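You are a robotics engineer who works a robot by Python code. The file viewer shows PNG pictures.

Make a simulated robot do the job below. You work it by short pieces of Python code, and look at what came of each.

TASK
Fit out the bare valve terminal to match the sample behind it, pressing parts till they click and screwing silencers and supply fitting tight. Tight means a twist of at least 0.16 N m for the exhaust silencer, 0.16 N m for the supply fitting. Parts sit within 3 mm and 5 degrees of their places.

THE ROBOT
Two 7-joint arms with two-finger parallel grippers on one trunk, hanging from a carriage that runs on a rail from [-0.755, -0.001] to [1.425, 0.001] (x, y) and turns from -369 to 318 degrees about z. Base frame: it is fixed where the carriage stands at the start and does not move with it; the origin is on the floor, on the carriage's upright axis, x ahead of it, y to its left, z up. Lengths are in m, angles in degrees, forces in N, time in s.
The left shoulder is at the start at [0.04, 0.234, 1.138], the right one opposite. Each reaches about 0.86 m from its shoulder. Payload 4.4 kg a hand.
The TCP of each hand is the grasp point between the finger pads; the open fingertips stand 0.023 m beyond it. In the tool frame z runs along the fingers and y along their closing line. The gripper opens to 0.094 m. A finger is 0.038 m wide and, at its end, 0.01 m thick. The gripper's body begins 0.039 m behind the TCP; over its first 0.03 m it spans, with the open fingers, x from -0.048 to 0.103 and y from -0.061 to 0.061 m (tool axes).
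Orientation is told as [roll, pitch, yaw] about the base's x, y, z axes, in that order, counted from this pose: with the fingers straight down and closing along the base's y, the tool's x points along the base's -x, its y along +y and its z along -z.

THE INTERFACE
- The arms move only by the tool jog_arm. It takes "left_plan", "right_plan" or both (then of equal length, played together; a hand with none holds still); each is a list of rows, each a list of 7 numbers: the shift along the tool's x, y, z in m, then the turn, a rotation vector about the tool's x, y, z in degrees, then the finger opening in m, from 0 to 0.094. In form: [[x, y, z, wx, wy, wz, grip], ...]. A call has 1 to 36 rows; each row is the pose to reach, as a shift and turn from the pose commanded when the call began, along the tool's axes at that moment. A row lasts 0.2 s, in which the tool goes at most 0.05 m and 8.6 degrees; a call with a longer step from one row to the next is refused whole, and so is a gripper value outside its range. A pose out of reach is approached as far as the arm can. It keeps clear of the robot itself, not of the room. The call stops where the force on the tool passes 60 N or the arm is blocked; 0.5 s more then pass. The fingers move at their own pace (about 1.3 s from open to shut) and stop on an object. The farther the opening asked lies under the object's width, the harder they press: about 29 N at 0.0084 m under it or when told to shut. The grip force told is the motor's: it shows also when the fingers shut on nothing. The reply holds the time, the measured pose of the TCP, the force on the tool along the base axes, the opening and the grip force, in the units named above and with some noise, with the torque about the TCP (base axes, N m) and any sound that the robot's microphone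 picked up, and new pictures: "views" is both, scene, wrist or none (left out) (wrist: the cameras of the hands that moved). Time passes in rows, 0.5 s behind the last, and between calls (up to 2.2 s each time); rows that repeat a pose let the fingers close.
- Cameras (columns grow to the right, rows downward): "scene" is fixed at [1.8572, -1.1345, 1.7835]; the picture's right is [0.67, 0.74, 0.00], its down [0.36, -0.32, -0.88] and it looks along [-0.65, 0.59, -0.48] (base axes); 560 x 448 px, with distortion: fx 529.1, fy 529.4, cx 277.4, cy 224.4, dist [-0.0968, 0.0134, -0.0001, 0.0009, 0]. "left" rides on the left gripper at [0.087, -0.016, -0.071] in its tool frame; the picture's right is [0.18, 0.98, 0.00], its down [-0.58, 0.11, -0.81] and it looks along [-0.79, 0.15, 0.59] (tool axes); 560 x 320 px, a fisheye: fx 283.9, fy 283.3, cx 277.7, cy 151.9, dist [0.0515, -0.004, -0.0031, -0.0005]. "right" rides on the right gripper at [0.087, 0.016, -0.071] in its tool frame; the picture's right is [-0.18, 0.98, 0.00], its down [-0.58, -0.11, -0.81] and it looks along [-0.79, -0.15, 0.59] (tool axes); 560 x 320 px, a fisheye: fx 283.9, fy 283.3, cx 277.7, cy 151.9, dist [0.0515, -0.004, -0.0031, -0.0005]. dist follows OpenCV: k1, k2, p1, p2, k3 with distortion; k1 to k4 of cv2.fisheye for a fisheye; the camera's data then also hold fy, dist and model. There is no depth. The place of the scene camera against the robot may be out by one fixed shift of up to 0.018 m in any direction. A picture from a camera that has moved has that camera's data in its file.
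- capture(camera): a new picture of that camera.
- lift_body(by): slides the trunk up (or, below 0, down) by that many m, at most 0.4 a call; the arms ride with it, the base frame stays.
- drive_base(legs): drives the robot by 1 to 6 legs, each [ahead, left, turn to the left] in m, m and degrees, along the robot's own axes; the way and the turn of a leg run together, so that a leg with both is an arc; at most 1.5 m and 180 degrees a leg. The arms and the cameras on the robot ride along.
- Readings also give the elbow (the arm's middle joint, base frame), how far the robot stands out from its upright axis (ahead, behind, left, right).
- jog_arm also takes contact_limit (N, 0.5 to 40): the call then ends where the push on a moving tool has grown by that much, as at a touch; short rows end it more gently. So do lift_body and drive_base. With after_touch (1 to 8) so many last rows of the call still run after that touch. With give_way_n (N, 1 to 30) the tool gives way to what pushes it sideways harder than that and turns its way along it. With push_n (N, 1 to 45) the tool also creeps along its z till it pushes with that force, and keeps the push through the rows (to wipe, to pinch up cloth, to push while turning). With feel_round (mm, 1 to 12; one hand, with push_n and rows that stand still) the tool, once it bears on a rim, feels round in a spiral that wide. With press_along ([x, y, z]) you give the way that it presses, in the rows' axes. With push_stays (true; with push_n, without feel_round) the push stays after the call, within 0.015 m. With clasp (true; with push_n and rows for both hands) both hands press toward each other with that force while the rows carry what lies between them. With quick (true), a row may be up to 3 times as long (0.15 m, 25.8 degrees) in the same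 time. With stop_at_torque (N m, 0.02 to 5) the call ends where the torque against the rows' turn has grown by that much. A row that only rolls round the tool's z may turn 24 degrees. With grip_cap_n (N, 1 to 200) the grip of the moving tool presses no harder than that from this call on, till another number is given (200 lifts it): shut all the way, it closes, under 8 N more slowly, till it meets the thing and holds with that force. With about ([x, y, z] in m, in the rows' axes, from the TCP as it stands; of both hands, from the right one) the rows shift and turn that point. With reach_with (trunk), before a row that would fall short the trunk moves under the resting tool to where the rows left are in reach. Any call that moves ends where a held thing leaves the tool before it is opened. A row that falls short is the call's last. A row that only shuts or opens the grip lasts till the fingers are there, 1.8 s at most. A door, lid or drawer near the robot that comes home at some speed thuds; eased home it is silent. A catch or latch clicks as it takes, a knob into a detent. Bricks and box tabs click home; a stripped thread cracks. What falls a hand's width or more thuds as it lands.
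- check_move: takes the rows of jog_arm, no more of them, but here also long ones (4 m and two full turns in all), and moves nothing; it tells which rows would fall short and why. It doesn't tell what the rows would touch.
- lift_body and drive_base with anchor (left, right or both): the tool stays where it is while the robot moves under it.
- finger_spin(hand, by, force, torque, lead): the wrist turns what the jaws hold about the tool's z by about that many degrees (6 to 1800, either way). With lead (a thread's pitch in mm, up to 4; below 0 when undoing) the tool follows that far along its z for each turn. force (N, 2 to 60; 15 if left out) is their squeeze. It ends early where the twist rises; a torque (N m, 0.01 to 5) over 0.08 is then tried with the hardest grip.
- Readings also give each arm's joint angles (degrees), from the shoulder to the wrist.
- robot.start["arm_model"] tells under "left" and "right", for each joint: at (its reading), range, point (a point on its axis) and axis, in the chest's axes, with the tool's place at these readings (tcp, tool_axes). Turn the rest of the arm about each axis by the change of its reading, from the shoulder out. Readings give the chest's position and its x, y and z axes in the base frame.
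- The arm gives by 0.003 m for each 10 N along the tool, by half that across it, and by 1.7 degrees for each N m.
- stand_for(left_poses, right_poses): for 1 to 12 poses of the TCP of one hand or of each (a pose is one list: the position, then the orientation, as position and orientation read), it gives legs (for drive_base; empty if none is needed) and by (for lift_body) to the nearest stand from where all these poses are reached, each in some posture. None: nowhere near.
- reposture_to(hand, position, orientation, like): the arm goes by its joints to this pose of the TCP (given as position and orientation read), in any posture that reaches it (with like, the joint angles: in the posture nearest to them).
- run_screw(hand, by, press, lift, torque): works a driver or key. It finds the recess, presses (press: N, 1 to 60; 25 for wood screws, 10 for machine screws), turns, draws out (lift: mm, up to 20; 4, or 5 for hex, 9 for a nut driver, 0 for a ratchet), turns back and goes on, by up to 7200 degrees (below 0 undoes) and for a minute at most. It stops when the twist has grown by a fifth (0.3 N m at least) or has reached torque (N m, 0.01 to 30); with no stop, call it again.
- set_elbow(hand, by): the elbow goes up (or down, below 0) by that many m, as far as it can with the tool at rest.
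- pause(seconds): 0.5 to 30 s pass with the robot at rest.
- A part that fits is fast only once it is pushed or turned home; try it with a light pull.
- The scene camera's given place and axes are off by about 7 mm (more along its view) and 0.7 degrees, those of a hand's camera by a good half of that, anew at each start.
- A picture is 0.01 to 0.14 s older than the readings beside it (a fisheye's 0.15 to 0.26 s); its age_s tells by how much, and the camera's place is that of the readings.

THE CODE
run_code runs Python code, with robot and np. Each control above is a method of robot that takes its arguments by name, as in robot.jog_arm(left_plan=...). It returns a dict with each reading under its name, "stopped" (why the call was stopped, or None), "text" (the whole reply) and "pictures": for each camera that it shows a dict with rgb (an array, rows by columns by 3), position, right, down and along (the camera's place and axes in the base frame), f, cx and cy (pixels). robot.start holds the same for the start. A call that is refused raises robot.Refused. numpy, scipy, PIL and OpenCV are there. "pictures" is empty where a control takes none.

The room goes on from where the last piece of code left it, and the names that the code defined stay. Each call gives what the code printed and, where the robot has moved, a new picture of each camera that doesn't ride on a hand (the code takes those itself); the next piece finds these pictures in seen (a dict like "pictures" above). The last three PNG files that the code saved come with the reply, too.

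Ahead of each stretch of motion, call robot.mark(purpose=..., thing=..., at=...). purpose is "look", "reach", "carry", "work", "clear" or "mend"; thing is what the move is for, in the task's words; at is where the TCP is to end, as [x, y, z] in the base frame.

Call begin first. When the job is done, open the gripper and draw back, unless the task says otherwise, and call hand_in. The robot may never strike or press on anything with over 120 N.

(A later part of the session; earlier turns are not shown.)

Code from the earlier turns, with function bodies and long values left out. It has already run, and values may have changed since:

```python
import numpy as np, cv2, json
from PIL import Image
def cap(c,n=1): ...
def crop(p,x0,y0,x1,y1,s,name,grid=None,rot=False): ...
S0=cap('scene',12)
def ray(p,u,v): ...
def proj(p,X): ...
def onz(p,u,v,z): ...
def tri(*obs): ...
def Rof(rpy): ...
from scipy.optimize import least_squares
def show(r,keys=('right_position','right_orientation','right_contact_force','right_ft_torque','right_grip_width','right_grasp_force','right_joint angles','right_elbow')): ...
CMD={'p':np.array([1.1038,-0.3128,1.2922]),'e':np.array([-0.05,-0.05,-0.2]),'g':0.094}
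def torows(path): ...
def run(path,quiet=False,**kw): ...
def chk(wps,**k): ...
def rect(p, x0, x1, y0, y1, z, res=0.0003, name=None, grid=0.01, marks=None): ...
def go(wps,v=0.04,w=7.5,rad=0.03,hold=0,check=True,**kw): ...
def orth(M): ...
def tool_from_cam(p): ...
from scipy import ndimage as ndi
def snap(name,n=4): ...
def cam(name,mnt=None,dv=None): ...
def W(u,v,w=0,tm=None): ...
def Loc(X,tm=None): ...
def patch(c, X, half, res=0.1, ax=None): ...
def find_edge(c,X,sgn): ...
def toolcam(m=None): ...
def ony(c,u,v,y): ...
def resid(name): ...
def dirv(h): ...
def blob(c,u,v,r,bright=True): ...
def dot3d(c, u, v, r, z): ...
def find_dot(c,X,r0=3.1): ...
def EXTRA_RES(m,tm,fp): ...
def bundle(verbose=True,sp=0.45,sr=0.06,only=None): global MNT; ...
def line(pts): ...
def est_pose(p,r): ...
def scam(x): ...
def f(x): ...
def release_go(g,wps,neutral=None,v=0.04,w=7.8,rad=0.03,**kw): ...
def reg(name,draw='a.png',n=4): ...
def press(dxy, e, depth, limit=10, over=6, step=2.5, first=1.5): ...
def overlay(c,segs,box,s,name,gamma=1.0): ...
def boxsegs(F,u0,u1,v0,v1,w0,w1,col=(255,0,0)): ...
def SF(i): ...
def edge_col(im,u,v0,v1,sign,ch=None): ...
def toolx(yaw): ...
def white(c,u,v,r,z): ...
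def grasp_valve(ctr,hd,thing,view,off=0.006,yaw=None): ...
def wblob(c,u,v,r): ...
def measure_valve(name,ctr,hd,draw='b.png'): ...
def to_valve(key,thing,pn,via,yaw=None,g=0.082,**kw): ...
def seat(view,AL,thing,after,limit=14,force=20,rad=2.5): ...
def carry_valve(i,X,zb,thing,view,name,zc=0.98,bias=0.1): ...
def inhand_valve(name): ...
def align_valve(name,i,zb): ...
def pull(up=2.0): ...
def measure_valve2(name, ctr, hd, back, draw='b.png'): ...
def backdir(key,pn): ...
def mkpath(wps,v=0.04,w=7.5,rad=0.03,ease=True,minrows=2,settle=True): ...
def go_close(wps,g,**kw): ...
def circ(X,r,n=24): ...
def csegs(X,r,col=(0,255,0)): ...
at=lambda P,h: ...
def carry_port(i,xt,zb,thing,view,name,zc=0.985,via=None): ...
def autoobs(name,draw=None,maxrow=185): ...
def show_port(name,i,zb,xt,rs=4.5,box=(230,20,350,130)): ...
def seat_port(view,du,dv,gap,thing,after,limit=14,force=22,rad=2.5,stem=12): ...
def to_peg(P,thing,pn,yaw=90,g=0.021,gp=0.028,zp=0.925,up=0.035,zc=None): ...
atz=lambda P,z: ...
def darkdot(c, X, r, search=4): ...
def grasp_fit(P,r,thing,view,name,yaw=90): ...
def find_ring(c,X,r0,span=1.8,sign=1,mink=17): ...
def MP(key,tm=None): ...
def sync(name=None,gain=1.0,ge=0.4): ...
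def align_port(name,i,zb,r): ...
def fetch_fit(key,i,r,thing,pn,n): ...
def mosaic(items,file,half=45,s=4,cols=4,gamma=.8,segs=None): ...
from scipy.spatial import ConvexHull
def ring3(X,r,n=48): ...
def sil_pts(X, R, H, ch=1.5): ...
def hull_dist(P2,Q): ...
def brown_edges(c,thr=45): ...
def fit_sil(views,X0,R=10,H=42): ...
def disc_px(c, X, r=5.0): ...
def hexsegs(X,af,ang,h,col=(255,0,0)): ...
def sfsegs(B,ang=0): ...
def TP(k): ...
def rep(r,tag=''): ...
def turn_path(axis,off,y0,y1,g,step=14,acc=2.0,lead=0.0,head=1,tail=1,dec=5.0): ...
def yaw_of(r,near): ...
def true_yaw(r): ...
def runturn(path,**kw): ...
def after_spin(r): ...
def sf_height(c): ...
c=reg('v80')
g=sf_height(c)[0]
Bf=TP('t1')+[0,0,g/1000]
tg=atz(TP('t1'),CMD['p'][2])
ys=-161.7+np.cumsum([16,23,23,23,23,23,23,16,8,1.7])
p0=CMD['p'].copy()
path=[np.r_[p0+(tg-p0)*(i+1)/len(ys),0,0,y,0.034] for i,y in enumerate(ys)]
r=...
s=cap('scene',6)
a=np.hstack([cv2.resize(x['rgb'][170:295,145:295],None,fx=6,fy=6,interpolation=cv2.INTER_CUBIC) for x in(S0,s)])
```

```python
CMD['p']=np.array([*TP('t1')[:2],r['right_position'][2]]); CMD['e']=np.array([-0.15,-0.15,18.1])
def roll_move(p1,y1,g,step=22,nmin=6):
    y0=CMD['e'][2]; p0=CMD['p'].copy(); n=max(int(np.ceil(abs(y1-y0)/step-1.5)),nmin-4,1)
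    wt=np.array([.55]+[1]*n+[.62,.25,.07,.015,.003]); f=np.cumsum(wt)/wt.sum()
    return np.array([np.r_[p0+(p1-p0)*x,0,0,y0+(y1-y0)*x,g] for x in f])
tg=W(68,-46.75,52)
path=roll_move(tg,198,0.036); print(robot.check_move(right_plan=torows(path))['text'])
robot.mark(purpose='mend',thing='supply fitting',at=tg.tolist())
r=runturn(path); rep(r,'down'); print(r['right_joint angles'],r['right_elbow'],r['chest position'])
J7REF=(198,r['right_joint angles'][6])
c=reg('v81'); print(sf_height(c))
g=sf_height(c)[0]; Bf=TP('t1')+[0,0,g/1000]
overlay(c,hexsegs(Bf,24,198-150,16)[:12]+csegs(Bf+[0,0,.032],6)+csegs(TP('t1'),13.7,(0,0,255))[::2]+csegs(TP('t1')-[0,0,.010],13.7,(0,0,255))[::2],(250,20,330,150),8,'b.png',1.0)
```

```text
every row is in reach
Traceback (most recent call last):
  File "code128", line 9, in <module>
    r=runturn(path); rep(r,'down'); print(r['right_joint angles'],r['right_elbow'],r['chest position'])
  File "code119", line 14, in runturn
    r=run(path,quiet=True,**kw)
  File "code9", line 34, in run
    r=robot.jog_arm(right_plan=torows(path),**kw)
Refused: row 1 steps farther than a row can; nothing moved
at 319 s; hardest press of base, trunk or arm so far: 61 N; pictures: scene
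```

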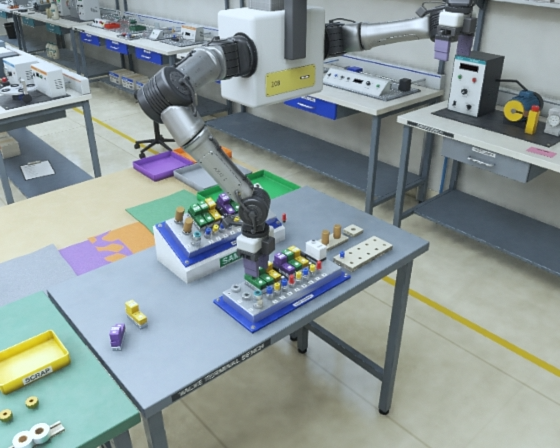

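```python
path=roll_move(tg,198,0.036,step=8.2); print(len(path),robot.check_move(right_plan=torows(path))['text'])
r=runturn(path); rep(r,'down'); print(r['right_joint angles'],r['right_elbow'],r['chest position'])
J7REF=(198,r['right_joint angles'][6])
c=reg('v81'); print(sf_height(c))
g=sf_height(c)[0]; Bf=TP('t1')+[0,0,g/1000]
overlay(c,hexsegs(Bf,24,198-150,16)[:12]+csegs(Bf+[0,0,.032],6)+csegs(TP('t1'),13.7,(0,0,255))[::2]+csegs(TP('t1')-[0,0,.010],13.7,(0,0,255))[::2],(250,20,330,150),8,'b.png',1.0)
```

```text
27 every row is in reach
down None | heard None | t 324.5 | loc [ 67.4 -46.7  52.1] [-0.1, -0.1, -162.0] F [0.4, 0.2, 0.0] T [0.01, 0.03, -0.03] gw 0.0359 0.1 j7 -158.7
    {"right joints allow a turn about the tool's z of": [340.0, -10.0], 'hardest press of base, trunk or arm so far': '61 N', 'stops so far': 2}
[69.7, 56.7, -122.2, 86.8, 77.0, -41.1, -158.7] [0.7945, -0.5319, 1.353] [0.5507, 0.0012, 1.4493]
v81 [('w', 2), ('w', 3), ('w', 4), ('w', 5)] radii []
v81 [('w', 2), ('w', 3), ('w', 4), ('w', 5)] radii []
mount [-0.14 -5.91 -3.7  -0.21 -0.21  0.1 ] sd [0.16 0.16 0.63 0.03 0.04 0.05]
x=908.09(0.14) y=-377.88(0.14) z=890.16(0.63) yaw=0.04(0.05) pitch=27.00(0.02) du=8.99(0.02) up=61.99(0.07) hp=11.49(0.07) vc=236.61(0.23) uc=1.95(0.10) gl=36.03(0.05) gc=0.01(0.05) gz=-0.57(0.09)
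v81 4 rms 0.17 max 0.36 ('w', 4) [-0.35 -0.01  0.35  0.01  0.01  0.02]
tcp loc [ 68.   -46.74  52.55] [  -0.07   -0.12 -161.95]
(np.float64(1.6942953849815865), array([-0.01,  0.07]), np.float64(5.957745832809125))
at 325 s; hardest press of base, trunk or arm so far: 61 N; pictures: scene, a.png, b.png
```

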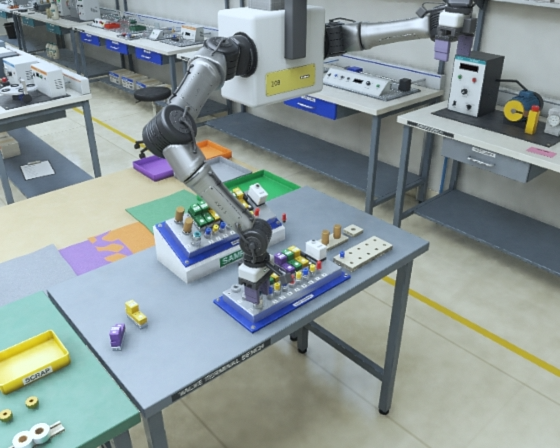

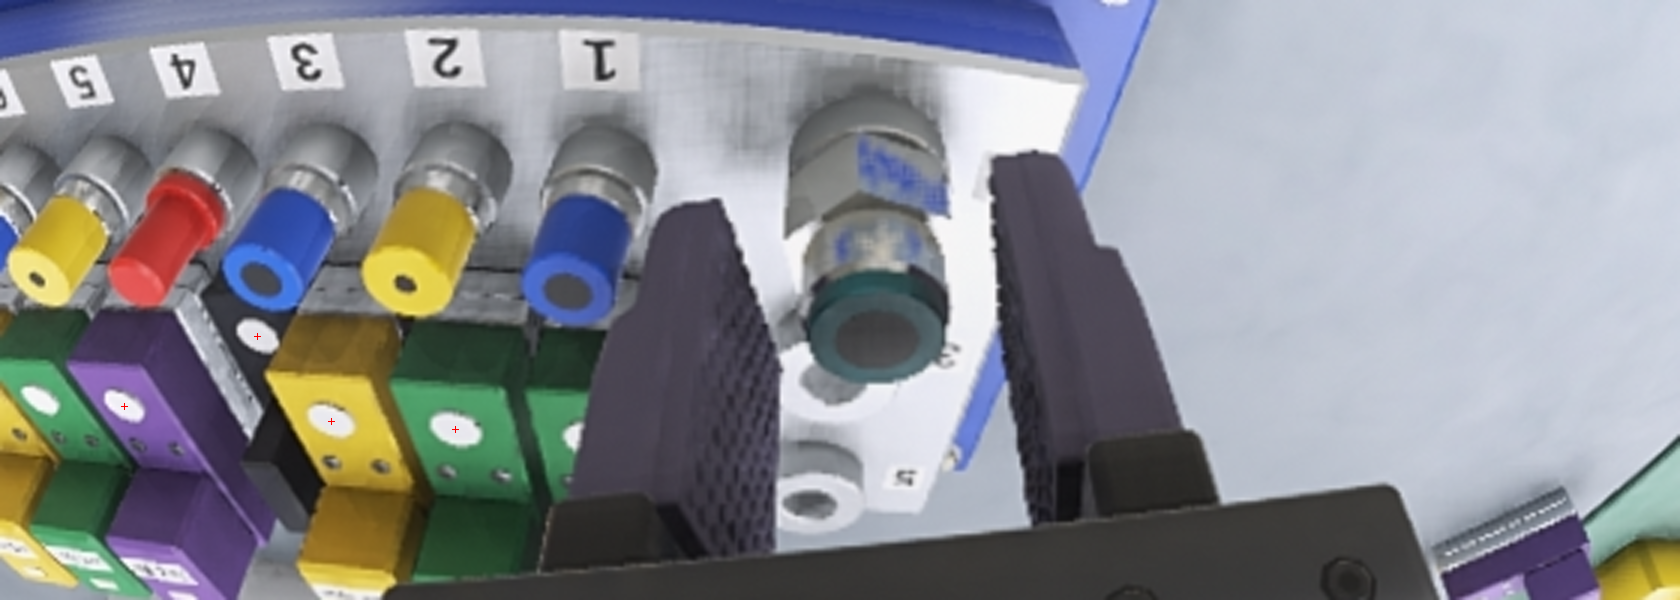

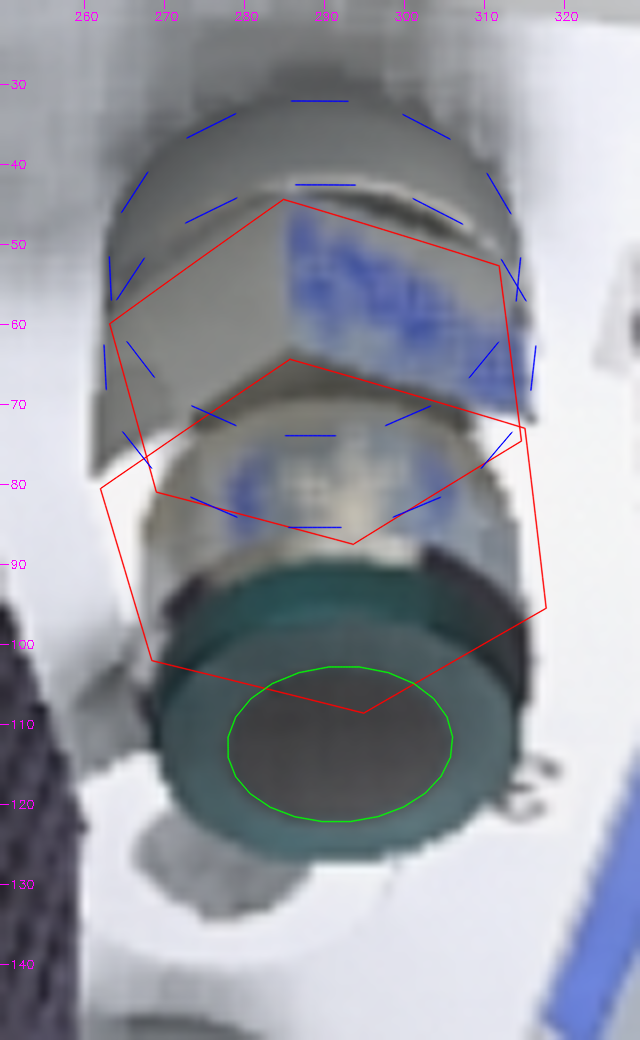

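```python
sync('v81',0.8,0.5)
AX=W(68,-46.75,39.5)
robot.mark(purpose='reach',thing='supply fitting',at=AX.tolist())
r=go_close([(AX,[0,0,198],0.032)],0.0,v=0.02,rad=0.008,grip_cap_n=14,quiet=True); rep(r,'grip')
def stroke(AX,y0,y1,thing,step=9,acc=2.0,lead=1.34,tq=0.12,off=(0,0),**kw):
    path=turn_path(AX,off,y0,y1,0.0,step=step,acc=acc,lead=lead,head=0,tail=2,dec=4.0); assert len(path)<=36,len(path)
    robot.mark(purpose='work',thing=thing,at=path[-1][:3].tolist())
    r=runturn(path,stop_at_torque=tq,**kw); rep(r,'stroke'); print('    yaw',round(true_yaw(r),1),'elbow',r['right_elbow'],r['right_joint angles']); return r
r=stroke(AX,198,-42,'supply fitting')
```

```text
grip None | heard None | t 326.1 | loc [ 67.3 -46.   39.5] [-0.2, -0.2, -162.0] F [-0.4, -0.2, 0.1] T [-0.02, 0.02, 0.01] gw 0.0246 13.4 j7 -159.1
    {"right joints allow a turn about the tool's z of": [340.0, -10.0], 'hardest press of base, trunk or arm so far': '61 N', 'stops so far': 2}
stroke None | heard None | t 332.6 | loc [ 68.5 -47.   39.2] [0.1, -0.1, -42.2] F [2.7, 2.3, -0.6] T [0.0, 0.01, 0.02] gw 0.0246 13.8 j7 77.3
    {'left_mean force': [0.02, 0.0, 0.02], 'right_mean force': [1.99, 1.82, 0.25], "right joints allow a turn about the tool's z of": [100.0, -250.0], 'hardest press of base, trunk or arm so far': '61 N', 'stops so far': 2}
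    yaw -42.2 elbow [0.7631, -0.5377, 1.3136] [53.7, 58.5, -99.8, 84.8, 70.7, -48.7, 77.3]
at 333 s; hardest press of base, trunk or arm so far: 61 N; pictures: scene
```

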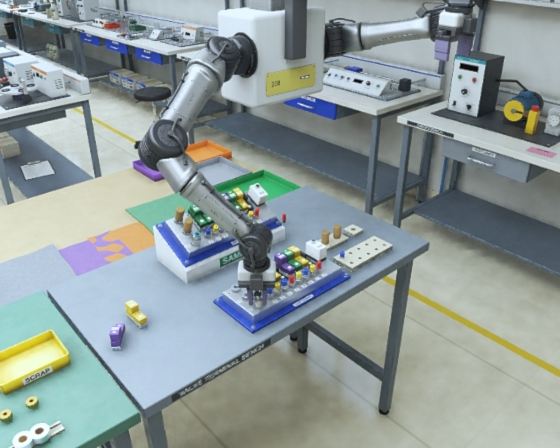

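```python
def regrip(y1,g,p1=None,cap=14):
    p0=CMD['p'].copy(); y0=CMD['e'][2]; p1=p0 if p1 is None else p1
    n=max(int(np.ceil(abs(y1-y0)/23-1.4)),1); wt=np.array([.6]+[1]*n+[.6,.2,.03]); f=np.cumsum(wt)/wt.sum()
    path=[np.r_[p0,CMD['e'],g],np.r_[p1,0,0,y0+0.3,g]]+[np.r_[p1,0,0,y0+(y1-y0)*x,g] for x in f]+[np.r_[p1,0,0,y1,0.0]]
    r=runturn(path,grip_cap_n=cap); rep(r,'regrip'); return r
r=regrip(198,0.032)
assert r['stopped'] is None
AX=CMD['p'].copy()
r=stroke(AX,198,-42,'supply fitting')
```

```text
regrip None | heard None | t 337.6 | loc [ 68.3 -46.4  38.4] [0.0, -0.1, -161.8] F [-1.2, 1.6, 0.7] T [-0.01, -0.02, 0.0] gw 0.0246 14.4 j7 -158.6
    {"right joints allow a turn about the tool's z of": [340.0, -10.0], 'hardest press of base, trunk or arm so far': '61 N', 'stops so far': 2}
stroke stopped in row 15 (right hand): the torque grew by the amount asked; the commanded pose is now the measured one | heard None | t 341.0 | loc [ 68.7 -46.4  38. ] [0.2, -0.1, 94.5] F [-0.5, 0.4, 0.4] T [0.03, 0.02, -0.15] gw 0.0246 14.3 j7 -57.2
    {"right joints allow a turn about the tool's z of": [230.0, -110.0], 'hardest press of base, trunk or arm so far': '61 N', 'stops so far': 2, 'stopped in row 15 (right hand)': 'the torque grew by the amount asked; the commanded pose is now the measured one'}
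    yaw 94.5 elbow [0.7804, -0.5341, 1.3309] [62.5, 57.2, -112.9, 84.9, 74.6, -43.7, -57.2]
at 341 s; hardest press of base, trunk or arm so far: 61 N; pictures: scene
```

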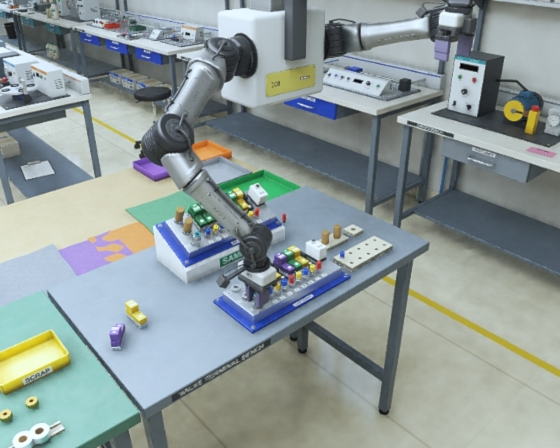

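```python
c=reg('v82'); print(sf_height(c))
g=sf_height(c)[0]; Bf=TP('t1')+[0,0,g/1000]
overlay(c,csegs(Bf+[0,0,.032],6)+csegs(TP('t1'),13.7,(0,0,255))[::2]+csegs(TP('t1')-[0,0,.010],13.7,(0,0,255))[::2],(250,35,330,165),8,'b.png',1.0)
def snug(thing,deg,tq,step=0.8,hold=3):
    y0=CMD['e'][2]; n=int(np.ceil(deg/step)); ys=list(y0-deg*np.arange(1,n+1)/n)+[y0-deg]*hold
    robot.mark(purpose='work',thing=thing,at=CMD['p'].tolist())
    r=runturn([np.r_[CMD['p'],CMD['e'][:2],y,0.0] for y in ys],stop_at_torque=tq,grip_cap_n=200); rep(r,'snug'); print('    turned',round(y0-true_yaw(r),1)); return r
r=snug('supply fitting',20,0.36)
```

```text
v82 [] radii []
v82 [] radii []
mount [-0.14 -5.91 -3.7  -0.21 -0.21  0.1 ] sd [0.16 0.16 0.63 0.03 0.04 0.05]
x=908.09(0.14) y=-377.88(0.14) z=890.16(0.63) yaw=0.04(0.05) pitch=27.00(0.02) du=8.99(0.02) up=61.99(0.07) hp=11.49(0.07) vc=236.61(0.23) uc=1.95(0.10) gl=36.03(0.05) gc=0.01(0.05) gz=-0.57(0.09)
tcp loc [ 68.88 -46.41  37.82] [ 0.1  -0.13 94.5 ]
(np.float64(1.4438232924663126), array([ 0.63, -0.02]), np.float64(5.871774461097538))
snug stopped in row 25 (right hand): the torque grew by the amount asked; the commanded pose is now the measured one | heard None | t 347.1 | loc [ 68.7 -46.4  37.9] [0.1, -0.2, 77.4] F [0.3, -0.4, 0.8] T [0.01, 0.0, -0.04] gw 0.0242 28.3 j7 -40.4
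    {"right joints allow a turn about the tool's z of": [220.0, -130.0], 'hardest press of base, trunk or arm so far': '61 N', 'stops so far': 2, 'stopped in row 25 (right hand)': 'the torque grew by the amount asked; the commanded pose is now the measured one'}
    turned 17.1
at 347 s; hardest press of base, trunk or arm so far: 61 N; pictures: scene, a.png, b.png
```

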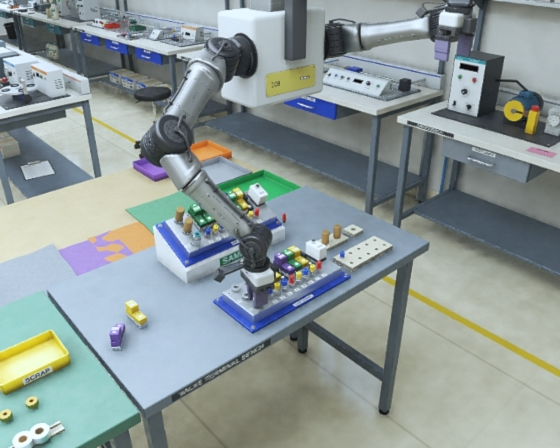

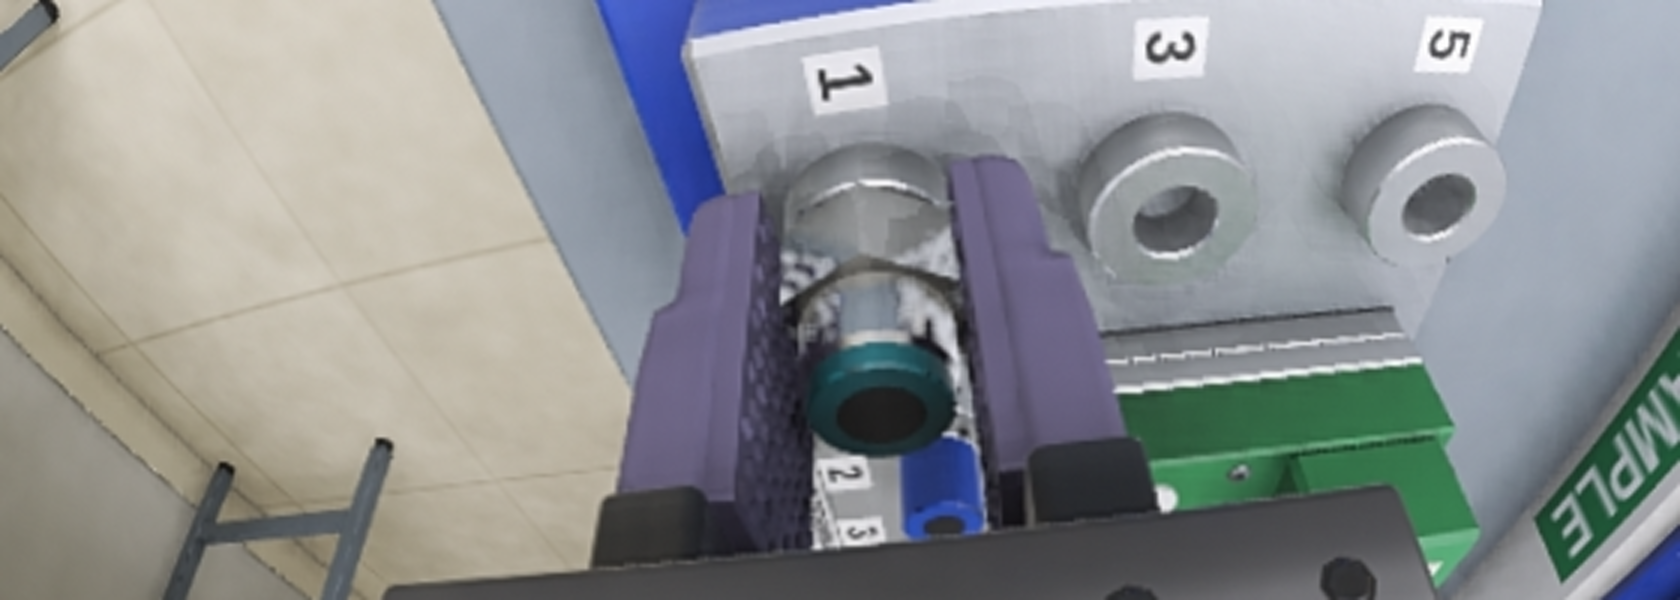

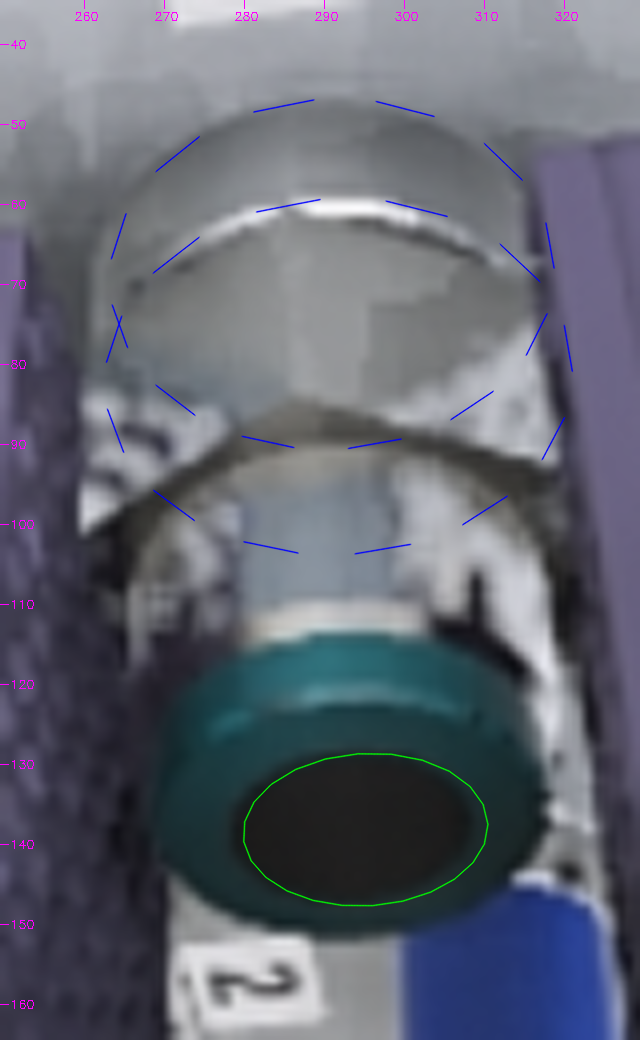

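```python
r=snug('supply fitting',4,0.5,hold=3); print(r['text'][r['text'].find('right_position'):][:420])
```

```text
snug stopped in row 4 (right hand): the torque grew by the amount asked; the commanded pose is now the measured one | heard None | t 348.2 | loc [ 68.7 -46.2  37.9] [-0.1, -0.2, 76.6] F [0.0, 0.8, -0.3] T [0.02, 0.0, 0.0] gw 0.0242 29.2 j7 -39.7
    {"right joints allow a turn about the tool's z of": [220.0, -130.0], 'hardest press of base, trunk or arm so far': '61 N', 'stops so far': 2, 'stopped in row 4 (right hand)': 'the torque grew by the amount asked; the commanded pose is now the measured one'}
    turned 0.8
right_position: [0.9768, -0.424, 0.9281]
right_orientation: [-0.1, -0.2, 76.6]
right_contact_force: [0.0, 0.8, -0.3]
right_ft_torque: [0.02, 0.0, 0.0]
right_grip_width: 0.0242
right_grasp_force: 29.2
right_joint angles: [60.6, 57.6, -110.1, 85.0, 73.7, -44.8, -39.7]
right_elbow: [0.7814, -0.5336, 1.3304]
right joints allow a turn about the tool's z of: [220.0, -130.0]
trunk travel left (down, up): [-0.584, 0.186]
rob
at 348 s; hardest press of base, trunk or arm so far: 61 N; pictures: scene
```

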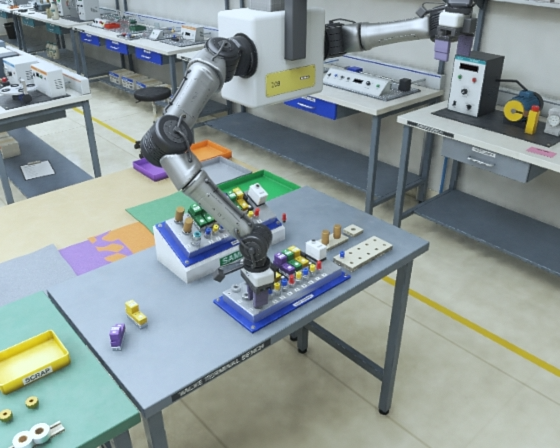

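```python
tc=toolcam()
for nm,(u,v) in {'tip':(339,54),'step':(350,84),'step out':(354,85)}.items():
    o,d=ray(tc,u,v); X=o+d*(0.019-o[0])/d[0]; print(nm,(X*1000).round(1))
PS1=np.array([0.8394,-0.0268,0.9068]); PS2=np.array([0.8394,0.0288,0.9068])
pn=CMD['p'].copy()
r=to_peg(PS1,'exhaust silencer',pn,yaw=165,g=0.032,gp=0.040,zp=0.940,up=0.054,zc=0.982)
print(r['right_elbow'])
c=snap('v83',4)
def fit_sil1(c,X0,R=12.05,H=44.3,fixz=False,tols=(8,3,1.5),sz=0.7):
    Q,_=brown_edges(c,32); x=X0*1000
    for tol in tols:
        q=Q[np.abs(hull_dist(proj(c,sil_pts(x/1000,R,H)),Q))<tol]
        s=least_squares(lambda x:np.r_[hull_dist(proj(c,sil_pts(x/1000,R,H)),q),(x[2]-X0[2]*1000)/sz*(30 if fixz else 1)],x,loss='soft_l1',f_scale=.5); x=s.x
    print('sil',x.round(2),'rms',np.sqrt((s.fun**2).mean()).round(2),len(q)); return x/1000
def silsegs(X,R=12.05,H=44.3): return csegs(X,R-1.5)[::2]+csegs(X-[0,0,.0015],R)[::2]+csegs(X-[0,0,(H-1.5)/1000],R)[::2]
X=fit_sil1(c,PS1); print((X-PS1)*1000)
overlay(c,silsegs(X),(200,0,380,150),7,'b.png',.8)
```

```text
tip [19.  22.5 20.5]
step [19.  23.5  1.6]
step out [19.  24.8  0.9]
stopped: None t 352.5
position=[0.8476, -0.0293, 0.9405]; orientation=[0.0, -0.5, 165.1]; contact_force=[0.2, 0.4, -0.3]; ft_torque=[-0.01, 0.03, 0.04]; grip_width=0.0403; grasp_force=0.2; joint angles=[61.5, 16.0, -120.3, 105.1, 50.1, -65.0, -59.3]; elbow=[0.903, -0.3117, 1.2554]
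EXTRA {"right joints allow a turn about the tool's z of": [310.0, -130.0], 'hardest press of base, trunk or arm so far': '61 N', 'stops so far': 2}
  meas-cmd mm [-1.5  0.1  0.5]
[0.903, -0.3117, 1.2554]
sil [840.16 -27.11 907.31] rms 0.31 264
[ 0.7578 -0.3115  0.5073]
at 353 s; hardest press of base, trunk or arm so far: 61 N; pictures: scene, b.png
```

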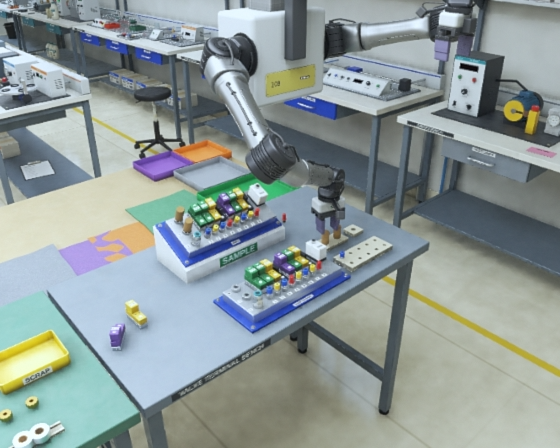

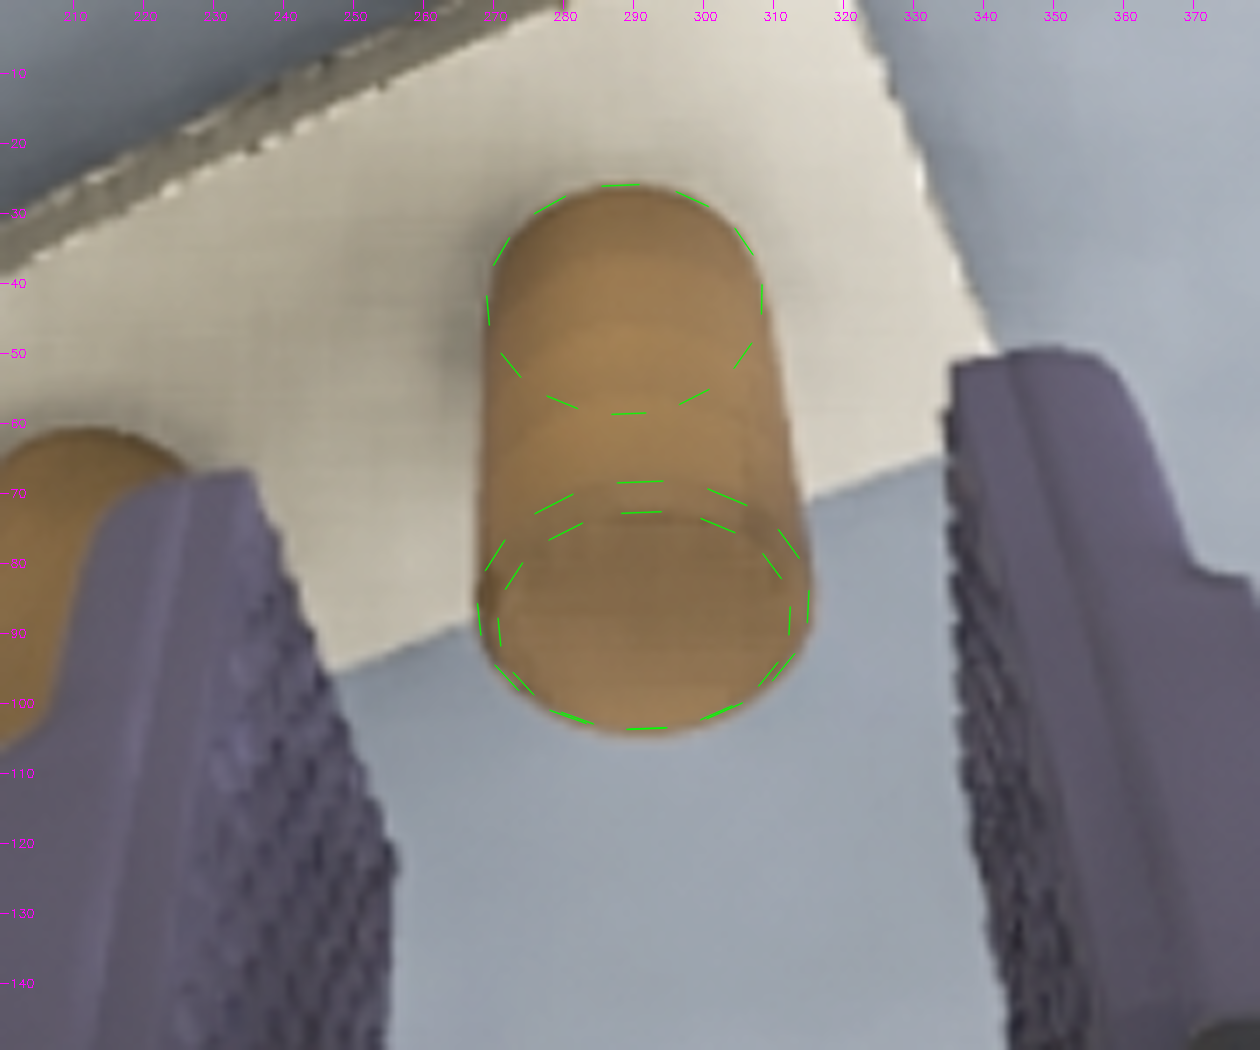

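```python
def grasp_sil(X,view,name,yaw):
    sync(view,0.9); tg=X+[0,0,0.004]
    robot.mark(purpose='reach',thing='exhaust silencer',at=tg.tolist())
    r=go_close([(tg+[0,0,0.016],[0,0,yaw],0.034),(tg,None,None)],0.0,v=0.02,rad=0.008,grip_cap_n=200,quiet=True); rep(r,'grip')
    c=snap(name,4); X=fit_sil1(c,X,tols=(5,2.5,1.2)); Xt=c['R'].T@(X-c['t'])*1000; print('in hand',Xt.round(2),c['t'])
    overlay(c,silsegs(X),(220,20,370,170),7,'b.png',.8); return Xt
Xt=grasp_sil(X,'v83','v84',165)
```

```text
grip None | heard None | t 354.3 | loc [-68.7 350.5  20.6] [-0.2, 0.2, 165.0] F [0.7, 0.5, -0.5] T [-0.03, 0.02, -0.01] gw 0.0241 29.1 j7 -59.0
    {"right joints allow a turn about the tool's z of": [310.0, -130.0], 'hardest press of base, trunk or arm so far': '61 N', 'stops so far': 2}
sil [841.55 -28.32 908.77] rms 0.62 320
in hand [2.14 0.25 1.85] [ 0.8395 -0.0275  0.9106]
at 354 s; hardest press of base, trunk or arm so far: 61 N; pictures: scene, b.png
```

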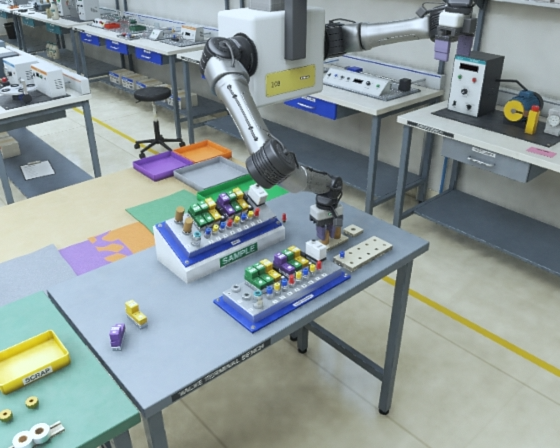

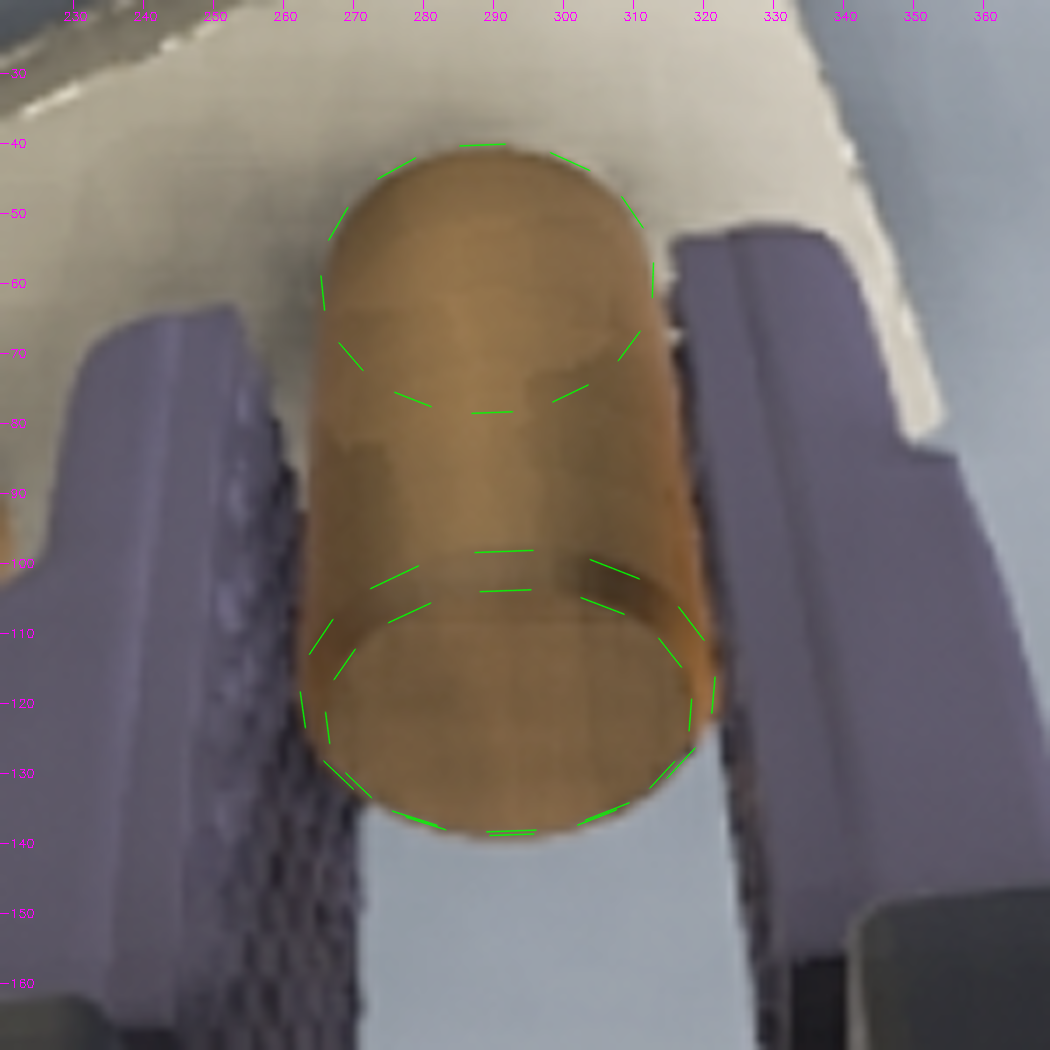

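```python
def edge_pts(c,X,R,H,n=90,span=3.0):
    # subpixel outline points by the strongest colour step across the model's outline
    P=proj(c,sil_pts(X,R,H)); h=ConvexHull(P); Vv=P[h.vertices]; Vv=np.vstack([Vv,Vv[:1]]); s=np.r_[0,np.cumsum(np.linalg.norm(np.diff(Vv,axis=0),axis=1))]
    t=np.linspace(0,s[-1],n,endpoint=False); at_=lambda t:np.c_[np.interp(t%s[-1],s,Vv[:,0]),np.interp(t%s[-1],s,Vv[:,1])]
    Q=at_(t); T=at_(t+1.5)-at_(t-1.5); N=np.c_[T[:,1],-T[:,0]]; N/=np.linalg.norm(N,axis=1)[:,None]; d=np.arange(-span,span+.01,.1); out=[]
    im=c['rgb'].astype(np.float32)
    for q,nn in zip(Q,N):
        pp=(q+d[:,None]*nn).astype(np.float32)
        if pp[:,1].min()<0.5 or pp[:,0].min()<.5 or pp[:,0].max()>558: continue
        a=cv2.remap(im,pp[None,:,0],pp[None,:,1],cv2.INTER_CUBIC)[0]; g=np.linalg.norm(ndi.gaussian_filter1d(a,4,axis=0,order=1),axis=1)*10; j=g.argmax()
        if 3<j<len(d)-4 and g[j]>28: out.append(q+d[j]*nn)
    return np.array(out)
def fit_joint(views,X0,R=12.05,H=44.3,sp=0.5,freeRH=True):
    cs=[cam(v) for v in views]; x=np.r_[X0*1000,R,H,np.zeros(3*len(cs))]
    for it in range(3):
        E=[edge_pts(c,(x[:3]+x[5+3*i:8+3*i])/1000,x[3],x[4]) for i,c in enumerate(cs)]
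        f=lambda x:np.concatenate([hull_dist(proj(c,sil_pts((x[:3]+x[5+3*i:8+3*i])/1000,x[3],x[4])),E[i])/0.6 for i,c in enumerate(cs)]+[x[5:]/sp,[(x[3]-R)/(.3 if freeRH else .01),(x[4]-H)/(1 if freeRH else .01)]])
        s=least_squares(f,x,loss='soft_l1',f_scale=1.); x=s.x
    print('X',x[:3].round(2),'R,H',x[3:5].round(2),'rms',(np.sqrt((s.fun**2).mean())*.6).round(2),[len(e) for e in E])
    out=[]
    for i,c in enumerate(cs):
        Xt=c['R'].T@(x[:3]+x[5+3*i:8+3*i]-c['t']*1000); print('  ',views[i],x[5+3*i:8+3*i].round(2),'in tool',Xt.round(2)); out.append(Xt)
    return x,out
x,o=fit_joint(['v57','v58','v83','v84'],np.array([.8398,-.027,.907]))
x2,o2=fit_joint(['v49','v53','v57','v58','v61','v62'],PS2)
x,o=fit_joint(['v83','v84'],np.array([.8398,-.027,.907]),R=12,H=44,freeRH=False)
```

```text
X [839.43 -27.4  906.96] R,H [12.43 44.54] rms 0.47 [48, 59, 90, 68]
   v57 [ 0.18  0.32 -0.27] in tool [ 43.08 -75.21  18.12]
   v58 [-0.64 -0.44  0.15] in tool [ 55.79 -74.05 -14.54]
   v83 [-0.13  0.5  -0.28] in tool [-8.9  -0.37 34.47]
   v84 [ 0.51 -0.36  0.47] in tool [0.43 0.13 3.19]
X [839.45  28.43 907.2 ] R,H [12.39 44.84] rms 0.35 [76, 34, 55, 60, 69, 80]
   v49 [-0.43 -0.67  0.79] in tool [-10.45 141.14  17.93]
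   v53 [ 0.09 -0.13 -0.62] in tool [27.15 98.66 18.45]
   v57 [ 0.11  0.07 -0.05] in tool [   3.74 -114.49   17.8 ]
   v58 [-0.73 -0.13 -0.11] in tool [  16.1  -113.76  -14.8 ]
   v61 [ 0.2   0.73 -0.3 ] in tool [-11.87  99.46  18.24]
   v62 [0.51 0.17 0.6 ] in tool [ -2.69 100.02 -14.27]
X [841.77 -28.2  909.61] R,H [12. 44.] rms 0.51 [90, 67]
   v83 [-0.14  0.41  0.06] in tool [-6.43 -0.1  31.45]
   v84 [ 0.14 -0.41 -0.06] in tool [2.57 0.43 1.07]
at 354 s; hardest press of base, trunk or arm so far: 61 N; pictures: none, as the robot has not moved
```

```python
RS,HS=12.43,44.7
def carry_sil(k,Xt,view,name,yaw=198):
    sync(view,0.6); off=np.array([Xt[0],Xt[1],0])/1000
    tgt=TP(k)+[0,0,(Xt[2]+HS+13)/1000]-Rof([0,0,yaw])@off
    robot.mark(purpose='carry',thing='exhaust silencer',at=tgt.tolist())
    up=CMD['p'].copy(); up[2]=1.02; top=tgt.copy(); top[2]=1.02
    r=go([(up,None,None),(top,[0,0,yaw],None),(tgt,None,None)],v=0.04,rad=0.025,quiet=True); rep(r,'carry'); print(r['right_elbow'],r['right_joint angles'])
    global J7REF; J7REF=(yaw,r['right_joint angles'][6])
    return reg(name)
def show_sil(name,k,Xt,box=(240,5,340,150),gamma=1.0):
    c=cam(name); X=c['t']+c['R']@(np.array(Xt)/1000); Bt=c['t']+c['R']@(np.array(Xt)+[0,0,HS])/1000
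    overlay(c,silsegs(X,RS,HS)+csegs(TP(k),13.7,(0,0,255))[::2]+csegs(TP(k)-[0,0,.010],13.7,(0,0,255))[::2],box,8,'b.png',gamma)
    d=(Bt+c['R']@[0,0,.007]+[0,0,.007]-TP(k))*1000; print('stem-port',d.round(2)); return d
Xt=np.array([0.4,0.13,3.2])
c=carry_sil('t5',Xt,'v84','v85'); d=show_sil('v85','t5',Xt)
```

```text
carry None | heard None | t 358.3 | loc [-28.8 -45.9  70.2] [-0.2, 0.1, -162.0] F [0.4, -0.1, -0.7] T [0.02, -0.01, 0.01] gw 0.0239 29.4 j7 -145.3
    {"right joints allow a turn about the tool's z of": [330.0, -30.0], 'hardest press of base, trunk or arm so far': '61 N', 'stops so far': 2}
[0.7329, -0.5703, 1.3717] [69.4, 68.5, -124.8, 105.4, 60.1, -42.0, -145.3]
v85 [] radii []
v85 [] radii []
mount [-0.14 -5.91 -3.7  -0.21 -0.21  0.1 ] sd [0.16 0.16 0.63 0.03 0.04 0.05]
x=908.09(0.14) y=-377.88(0.14) z=890.16(0.63) yaw=0.04(0.05) pitch=27.00(0.02) du=8.99(0.02) up=61.99(0.07) hp=11.49(0.07) vc=236.61(0.23) uc=1.95(0.10) gl=36.03(0.05) gc=0.01(0.05) gz=-0.57(0.09)
tcp loc [-27.59 -45.91  70.52] [  -0.23    0.12 -161.97]
stem-port [ 0.87  1.19 13.07]
at 358 s; hardest press of base, trunk or arm so far: 61 N; pictures: scene, a.png, b.png
```

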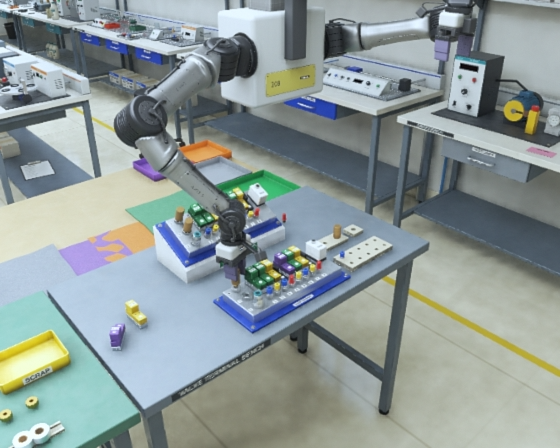

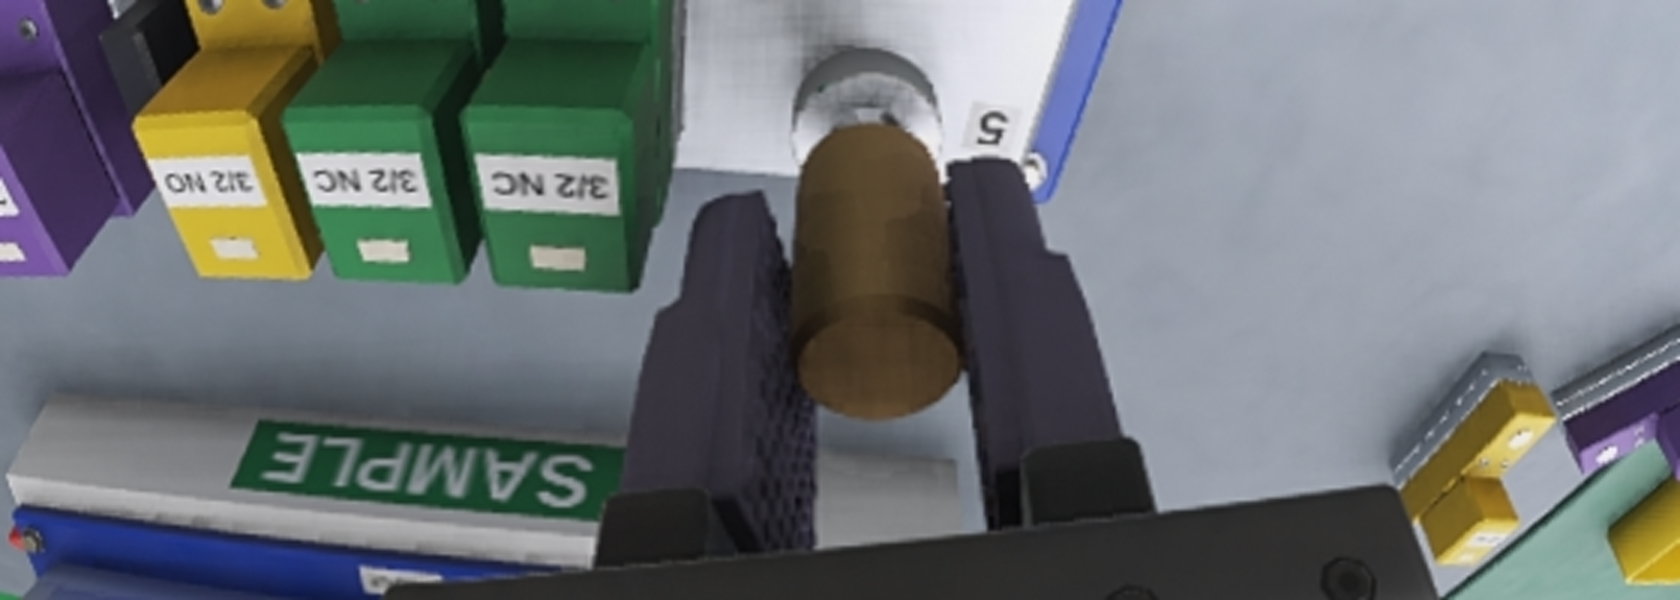

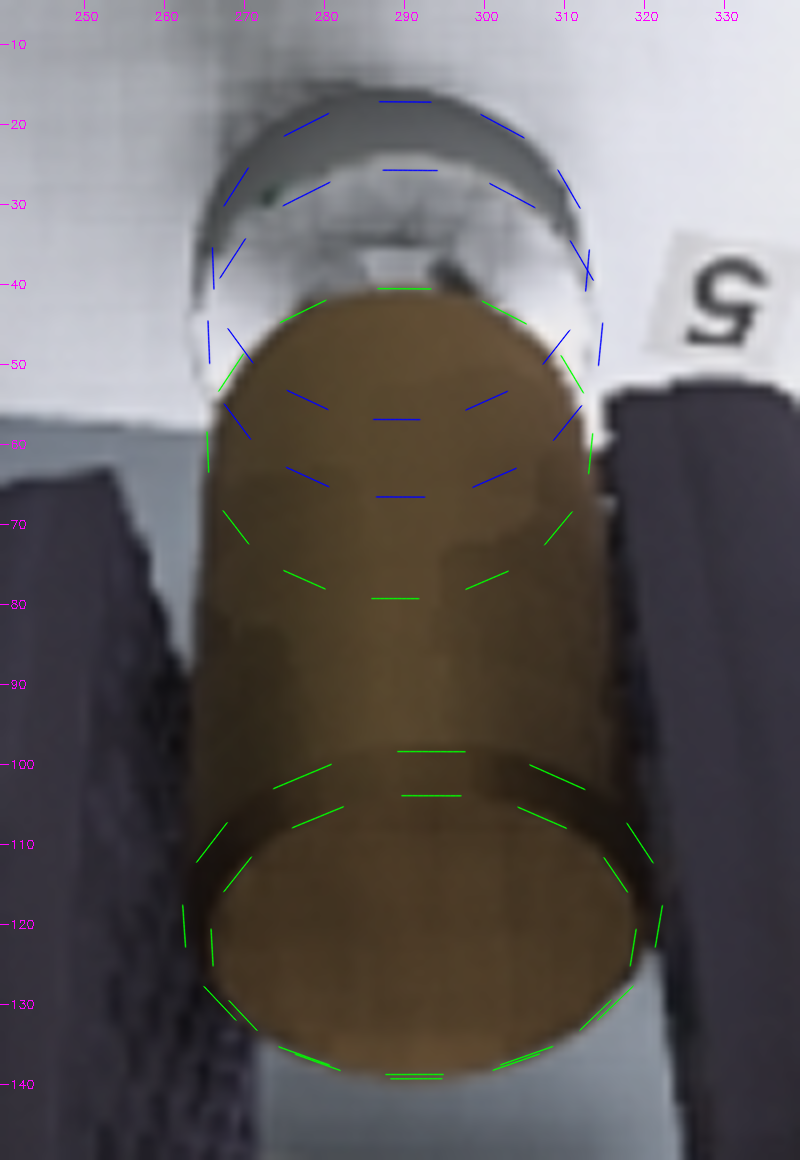

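```python
def led_px(c,X):
    for it in range(4):
        a,U,Vv,eu,ev,ok=patch(c,X,(4.0,6.5),0.15)
        if not ok: return None
        g=a[...,2]; fg=np.percentile(g,93); bg=np.percentile(g,30)
        if fg-bg<25: return None
        w=np.clip(((g-bg)/(fg-bg)-.35)/.3,0,1); X=X+((w*U).sum()*eu+(w*Vv).sum()*ev)/w.sum()/1000
    return proj(c,X),w.sum()*.15**2
c=cam('v85')
for uv in[(186,86),(127.5,83),(77.5,82.5)]: print(Loc(onz(c,*uv,W(0,0,53.6)[2])).round(1))
LED={}
for i in(1,2,3):
    X0=W(-29.5,27*(i-1),53.6); obs=[]
    for v in('v60','v63','v64','v67','v68','v71','v72','v75','v76','v77','v80','v81','v38','v39','v59'):
        cc=cam(v)
        if (X0-cc['position'])@cc['along']<0.02 or proj(cc,X0)[1]>150: continue
        o=led_px(cc,X0)
        if o: print(i,v,o[0].round(1),round(o[1],1),Loc(onz(cc,*o[0],X0[2])).round(2)); obs.append((cc,*o[0]))
    if len(obs)>1: X,e=tri(*obs); print('  ->',Loc(X).round(2),e)
```

```text
[-23.8   0.4  53.6]
[-23.5  27.8  53.6]
[-23.7  54.9  53.6]
2 v64 [531.9  85.4] 32.8 [-24.74  27.57  53.6 ]
at 358 s; hardest press of base, trunk or arm so far: 61 N; pictures: none, as the robot has not moved
```

```python
def led_px(c,X):
    for it in range(4):
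        a,U,Vv,eu,ev,ok=patch(c,X,(3.6,6.5),0.15)
        if not ok: return None
        g=a[...,2]; fg=np.percentile(g,90); bg=np.percentile(g,30)
        if fg-bg<25: return None
        w=np.clip(((g-bg)/(fg-bg)-.35)/.3,0,1); X=X+((w*U).sum()*eu+(w*Vv).sum()*ev)/w.sum()/1000
    return proj(c,X),w.sum()*.15**2
for i in(1,2,3):
    X0=W(-24.3,27*(i-1),53.6); obs=[]
    for v in('v60','v63','v64','v67','v68','v71','v72','v38','v39','v59','v51','v52','v55','v56','v85'):
        cc=cam(v)
        if (X0-cc['position'])@cc['along']<0.02 or proj(cc,X0)[1]>150: continue
        o=led_px(cc,X0)
        if o: print(i,v,o[0].round(1),round(o[1],1),Loc(onz(cc,*o[0],X0[2])).round(2)); obs.append((cc,*o[0]))
    if len(obs)>2: X,e=tri(*obs[:-1]); print('  ->',Loc(X).round(2),e)
```

```text
1 v67 [503.7  55.2] 32.8 [-24.1   -0.04  53.6 ]
1 v68 [531.1  83.2] 32.6 [-24.15   0.03  53.6 ]
1 v71 [485.3 106.6] 33.2 [-24.     0.11  53.6 ]
1 v72 [501.8 131.4] 33.1 [-24.42   0.32  53.6 ]
1 v85 [185.3  85.7] 31.6 [-23.6    0.72  53.6 ]
  -> [-23.61  -0.44  54.1 ] [0.0, 0.1, 0.1, 0.1]
2 v63 [507.8  58.7] 32.6 [-24.5   27.39  53.6 ]
2 v64 [531.9  85.4] 32.9 [-24.74  27.57  53.6 ]
2 v67 [483.  105.4] 31.9 [-24.21  27.33  53.6 ]
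2 v68 [503.  132.8] 33.3 [-24.25  27.17  53.6 ]
2 v71 [466.6 144. ] 33.4 [-23.99  27.48  53.6 ]
2 v85 [127.4  83.2] 31.9 [-23.61  27.92  53.6 ]
  -> [-23.85  26.9   54.04] [0.2, 0.2, 0.1, 0.2, 0.2]
3 v60 [524.5  79. ] 31.2 [-24.29  54.36  53.6 ]
3 v63 [486.3 108.1] 31.8 [-24.56  54.57  53.6 ]
3 v64 [503.7 134.9] 33.0 [-24.77  54.8   53.6 ]
3 v67 [465.1 142.6] 33.2 [-24.24  54.3   53.6 ]
3 v59 [509.   49.9] 30.7 [-23.86  54.16  53.6 ]
3 v85 [77.5 82.4] 32.0 [-23.67  54.88  53.6 ]
  -> [-24.05  54.11  53.86] [0.1, 0.2, 0.2, 0.1, 0.3]
at 358 s; hardest press of base, trunk or arm so far: 61 N; pictures: none, as the robot has not moved
```

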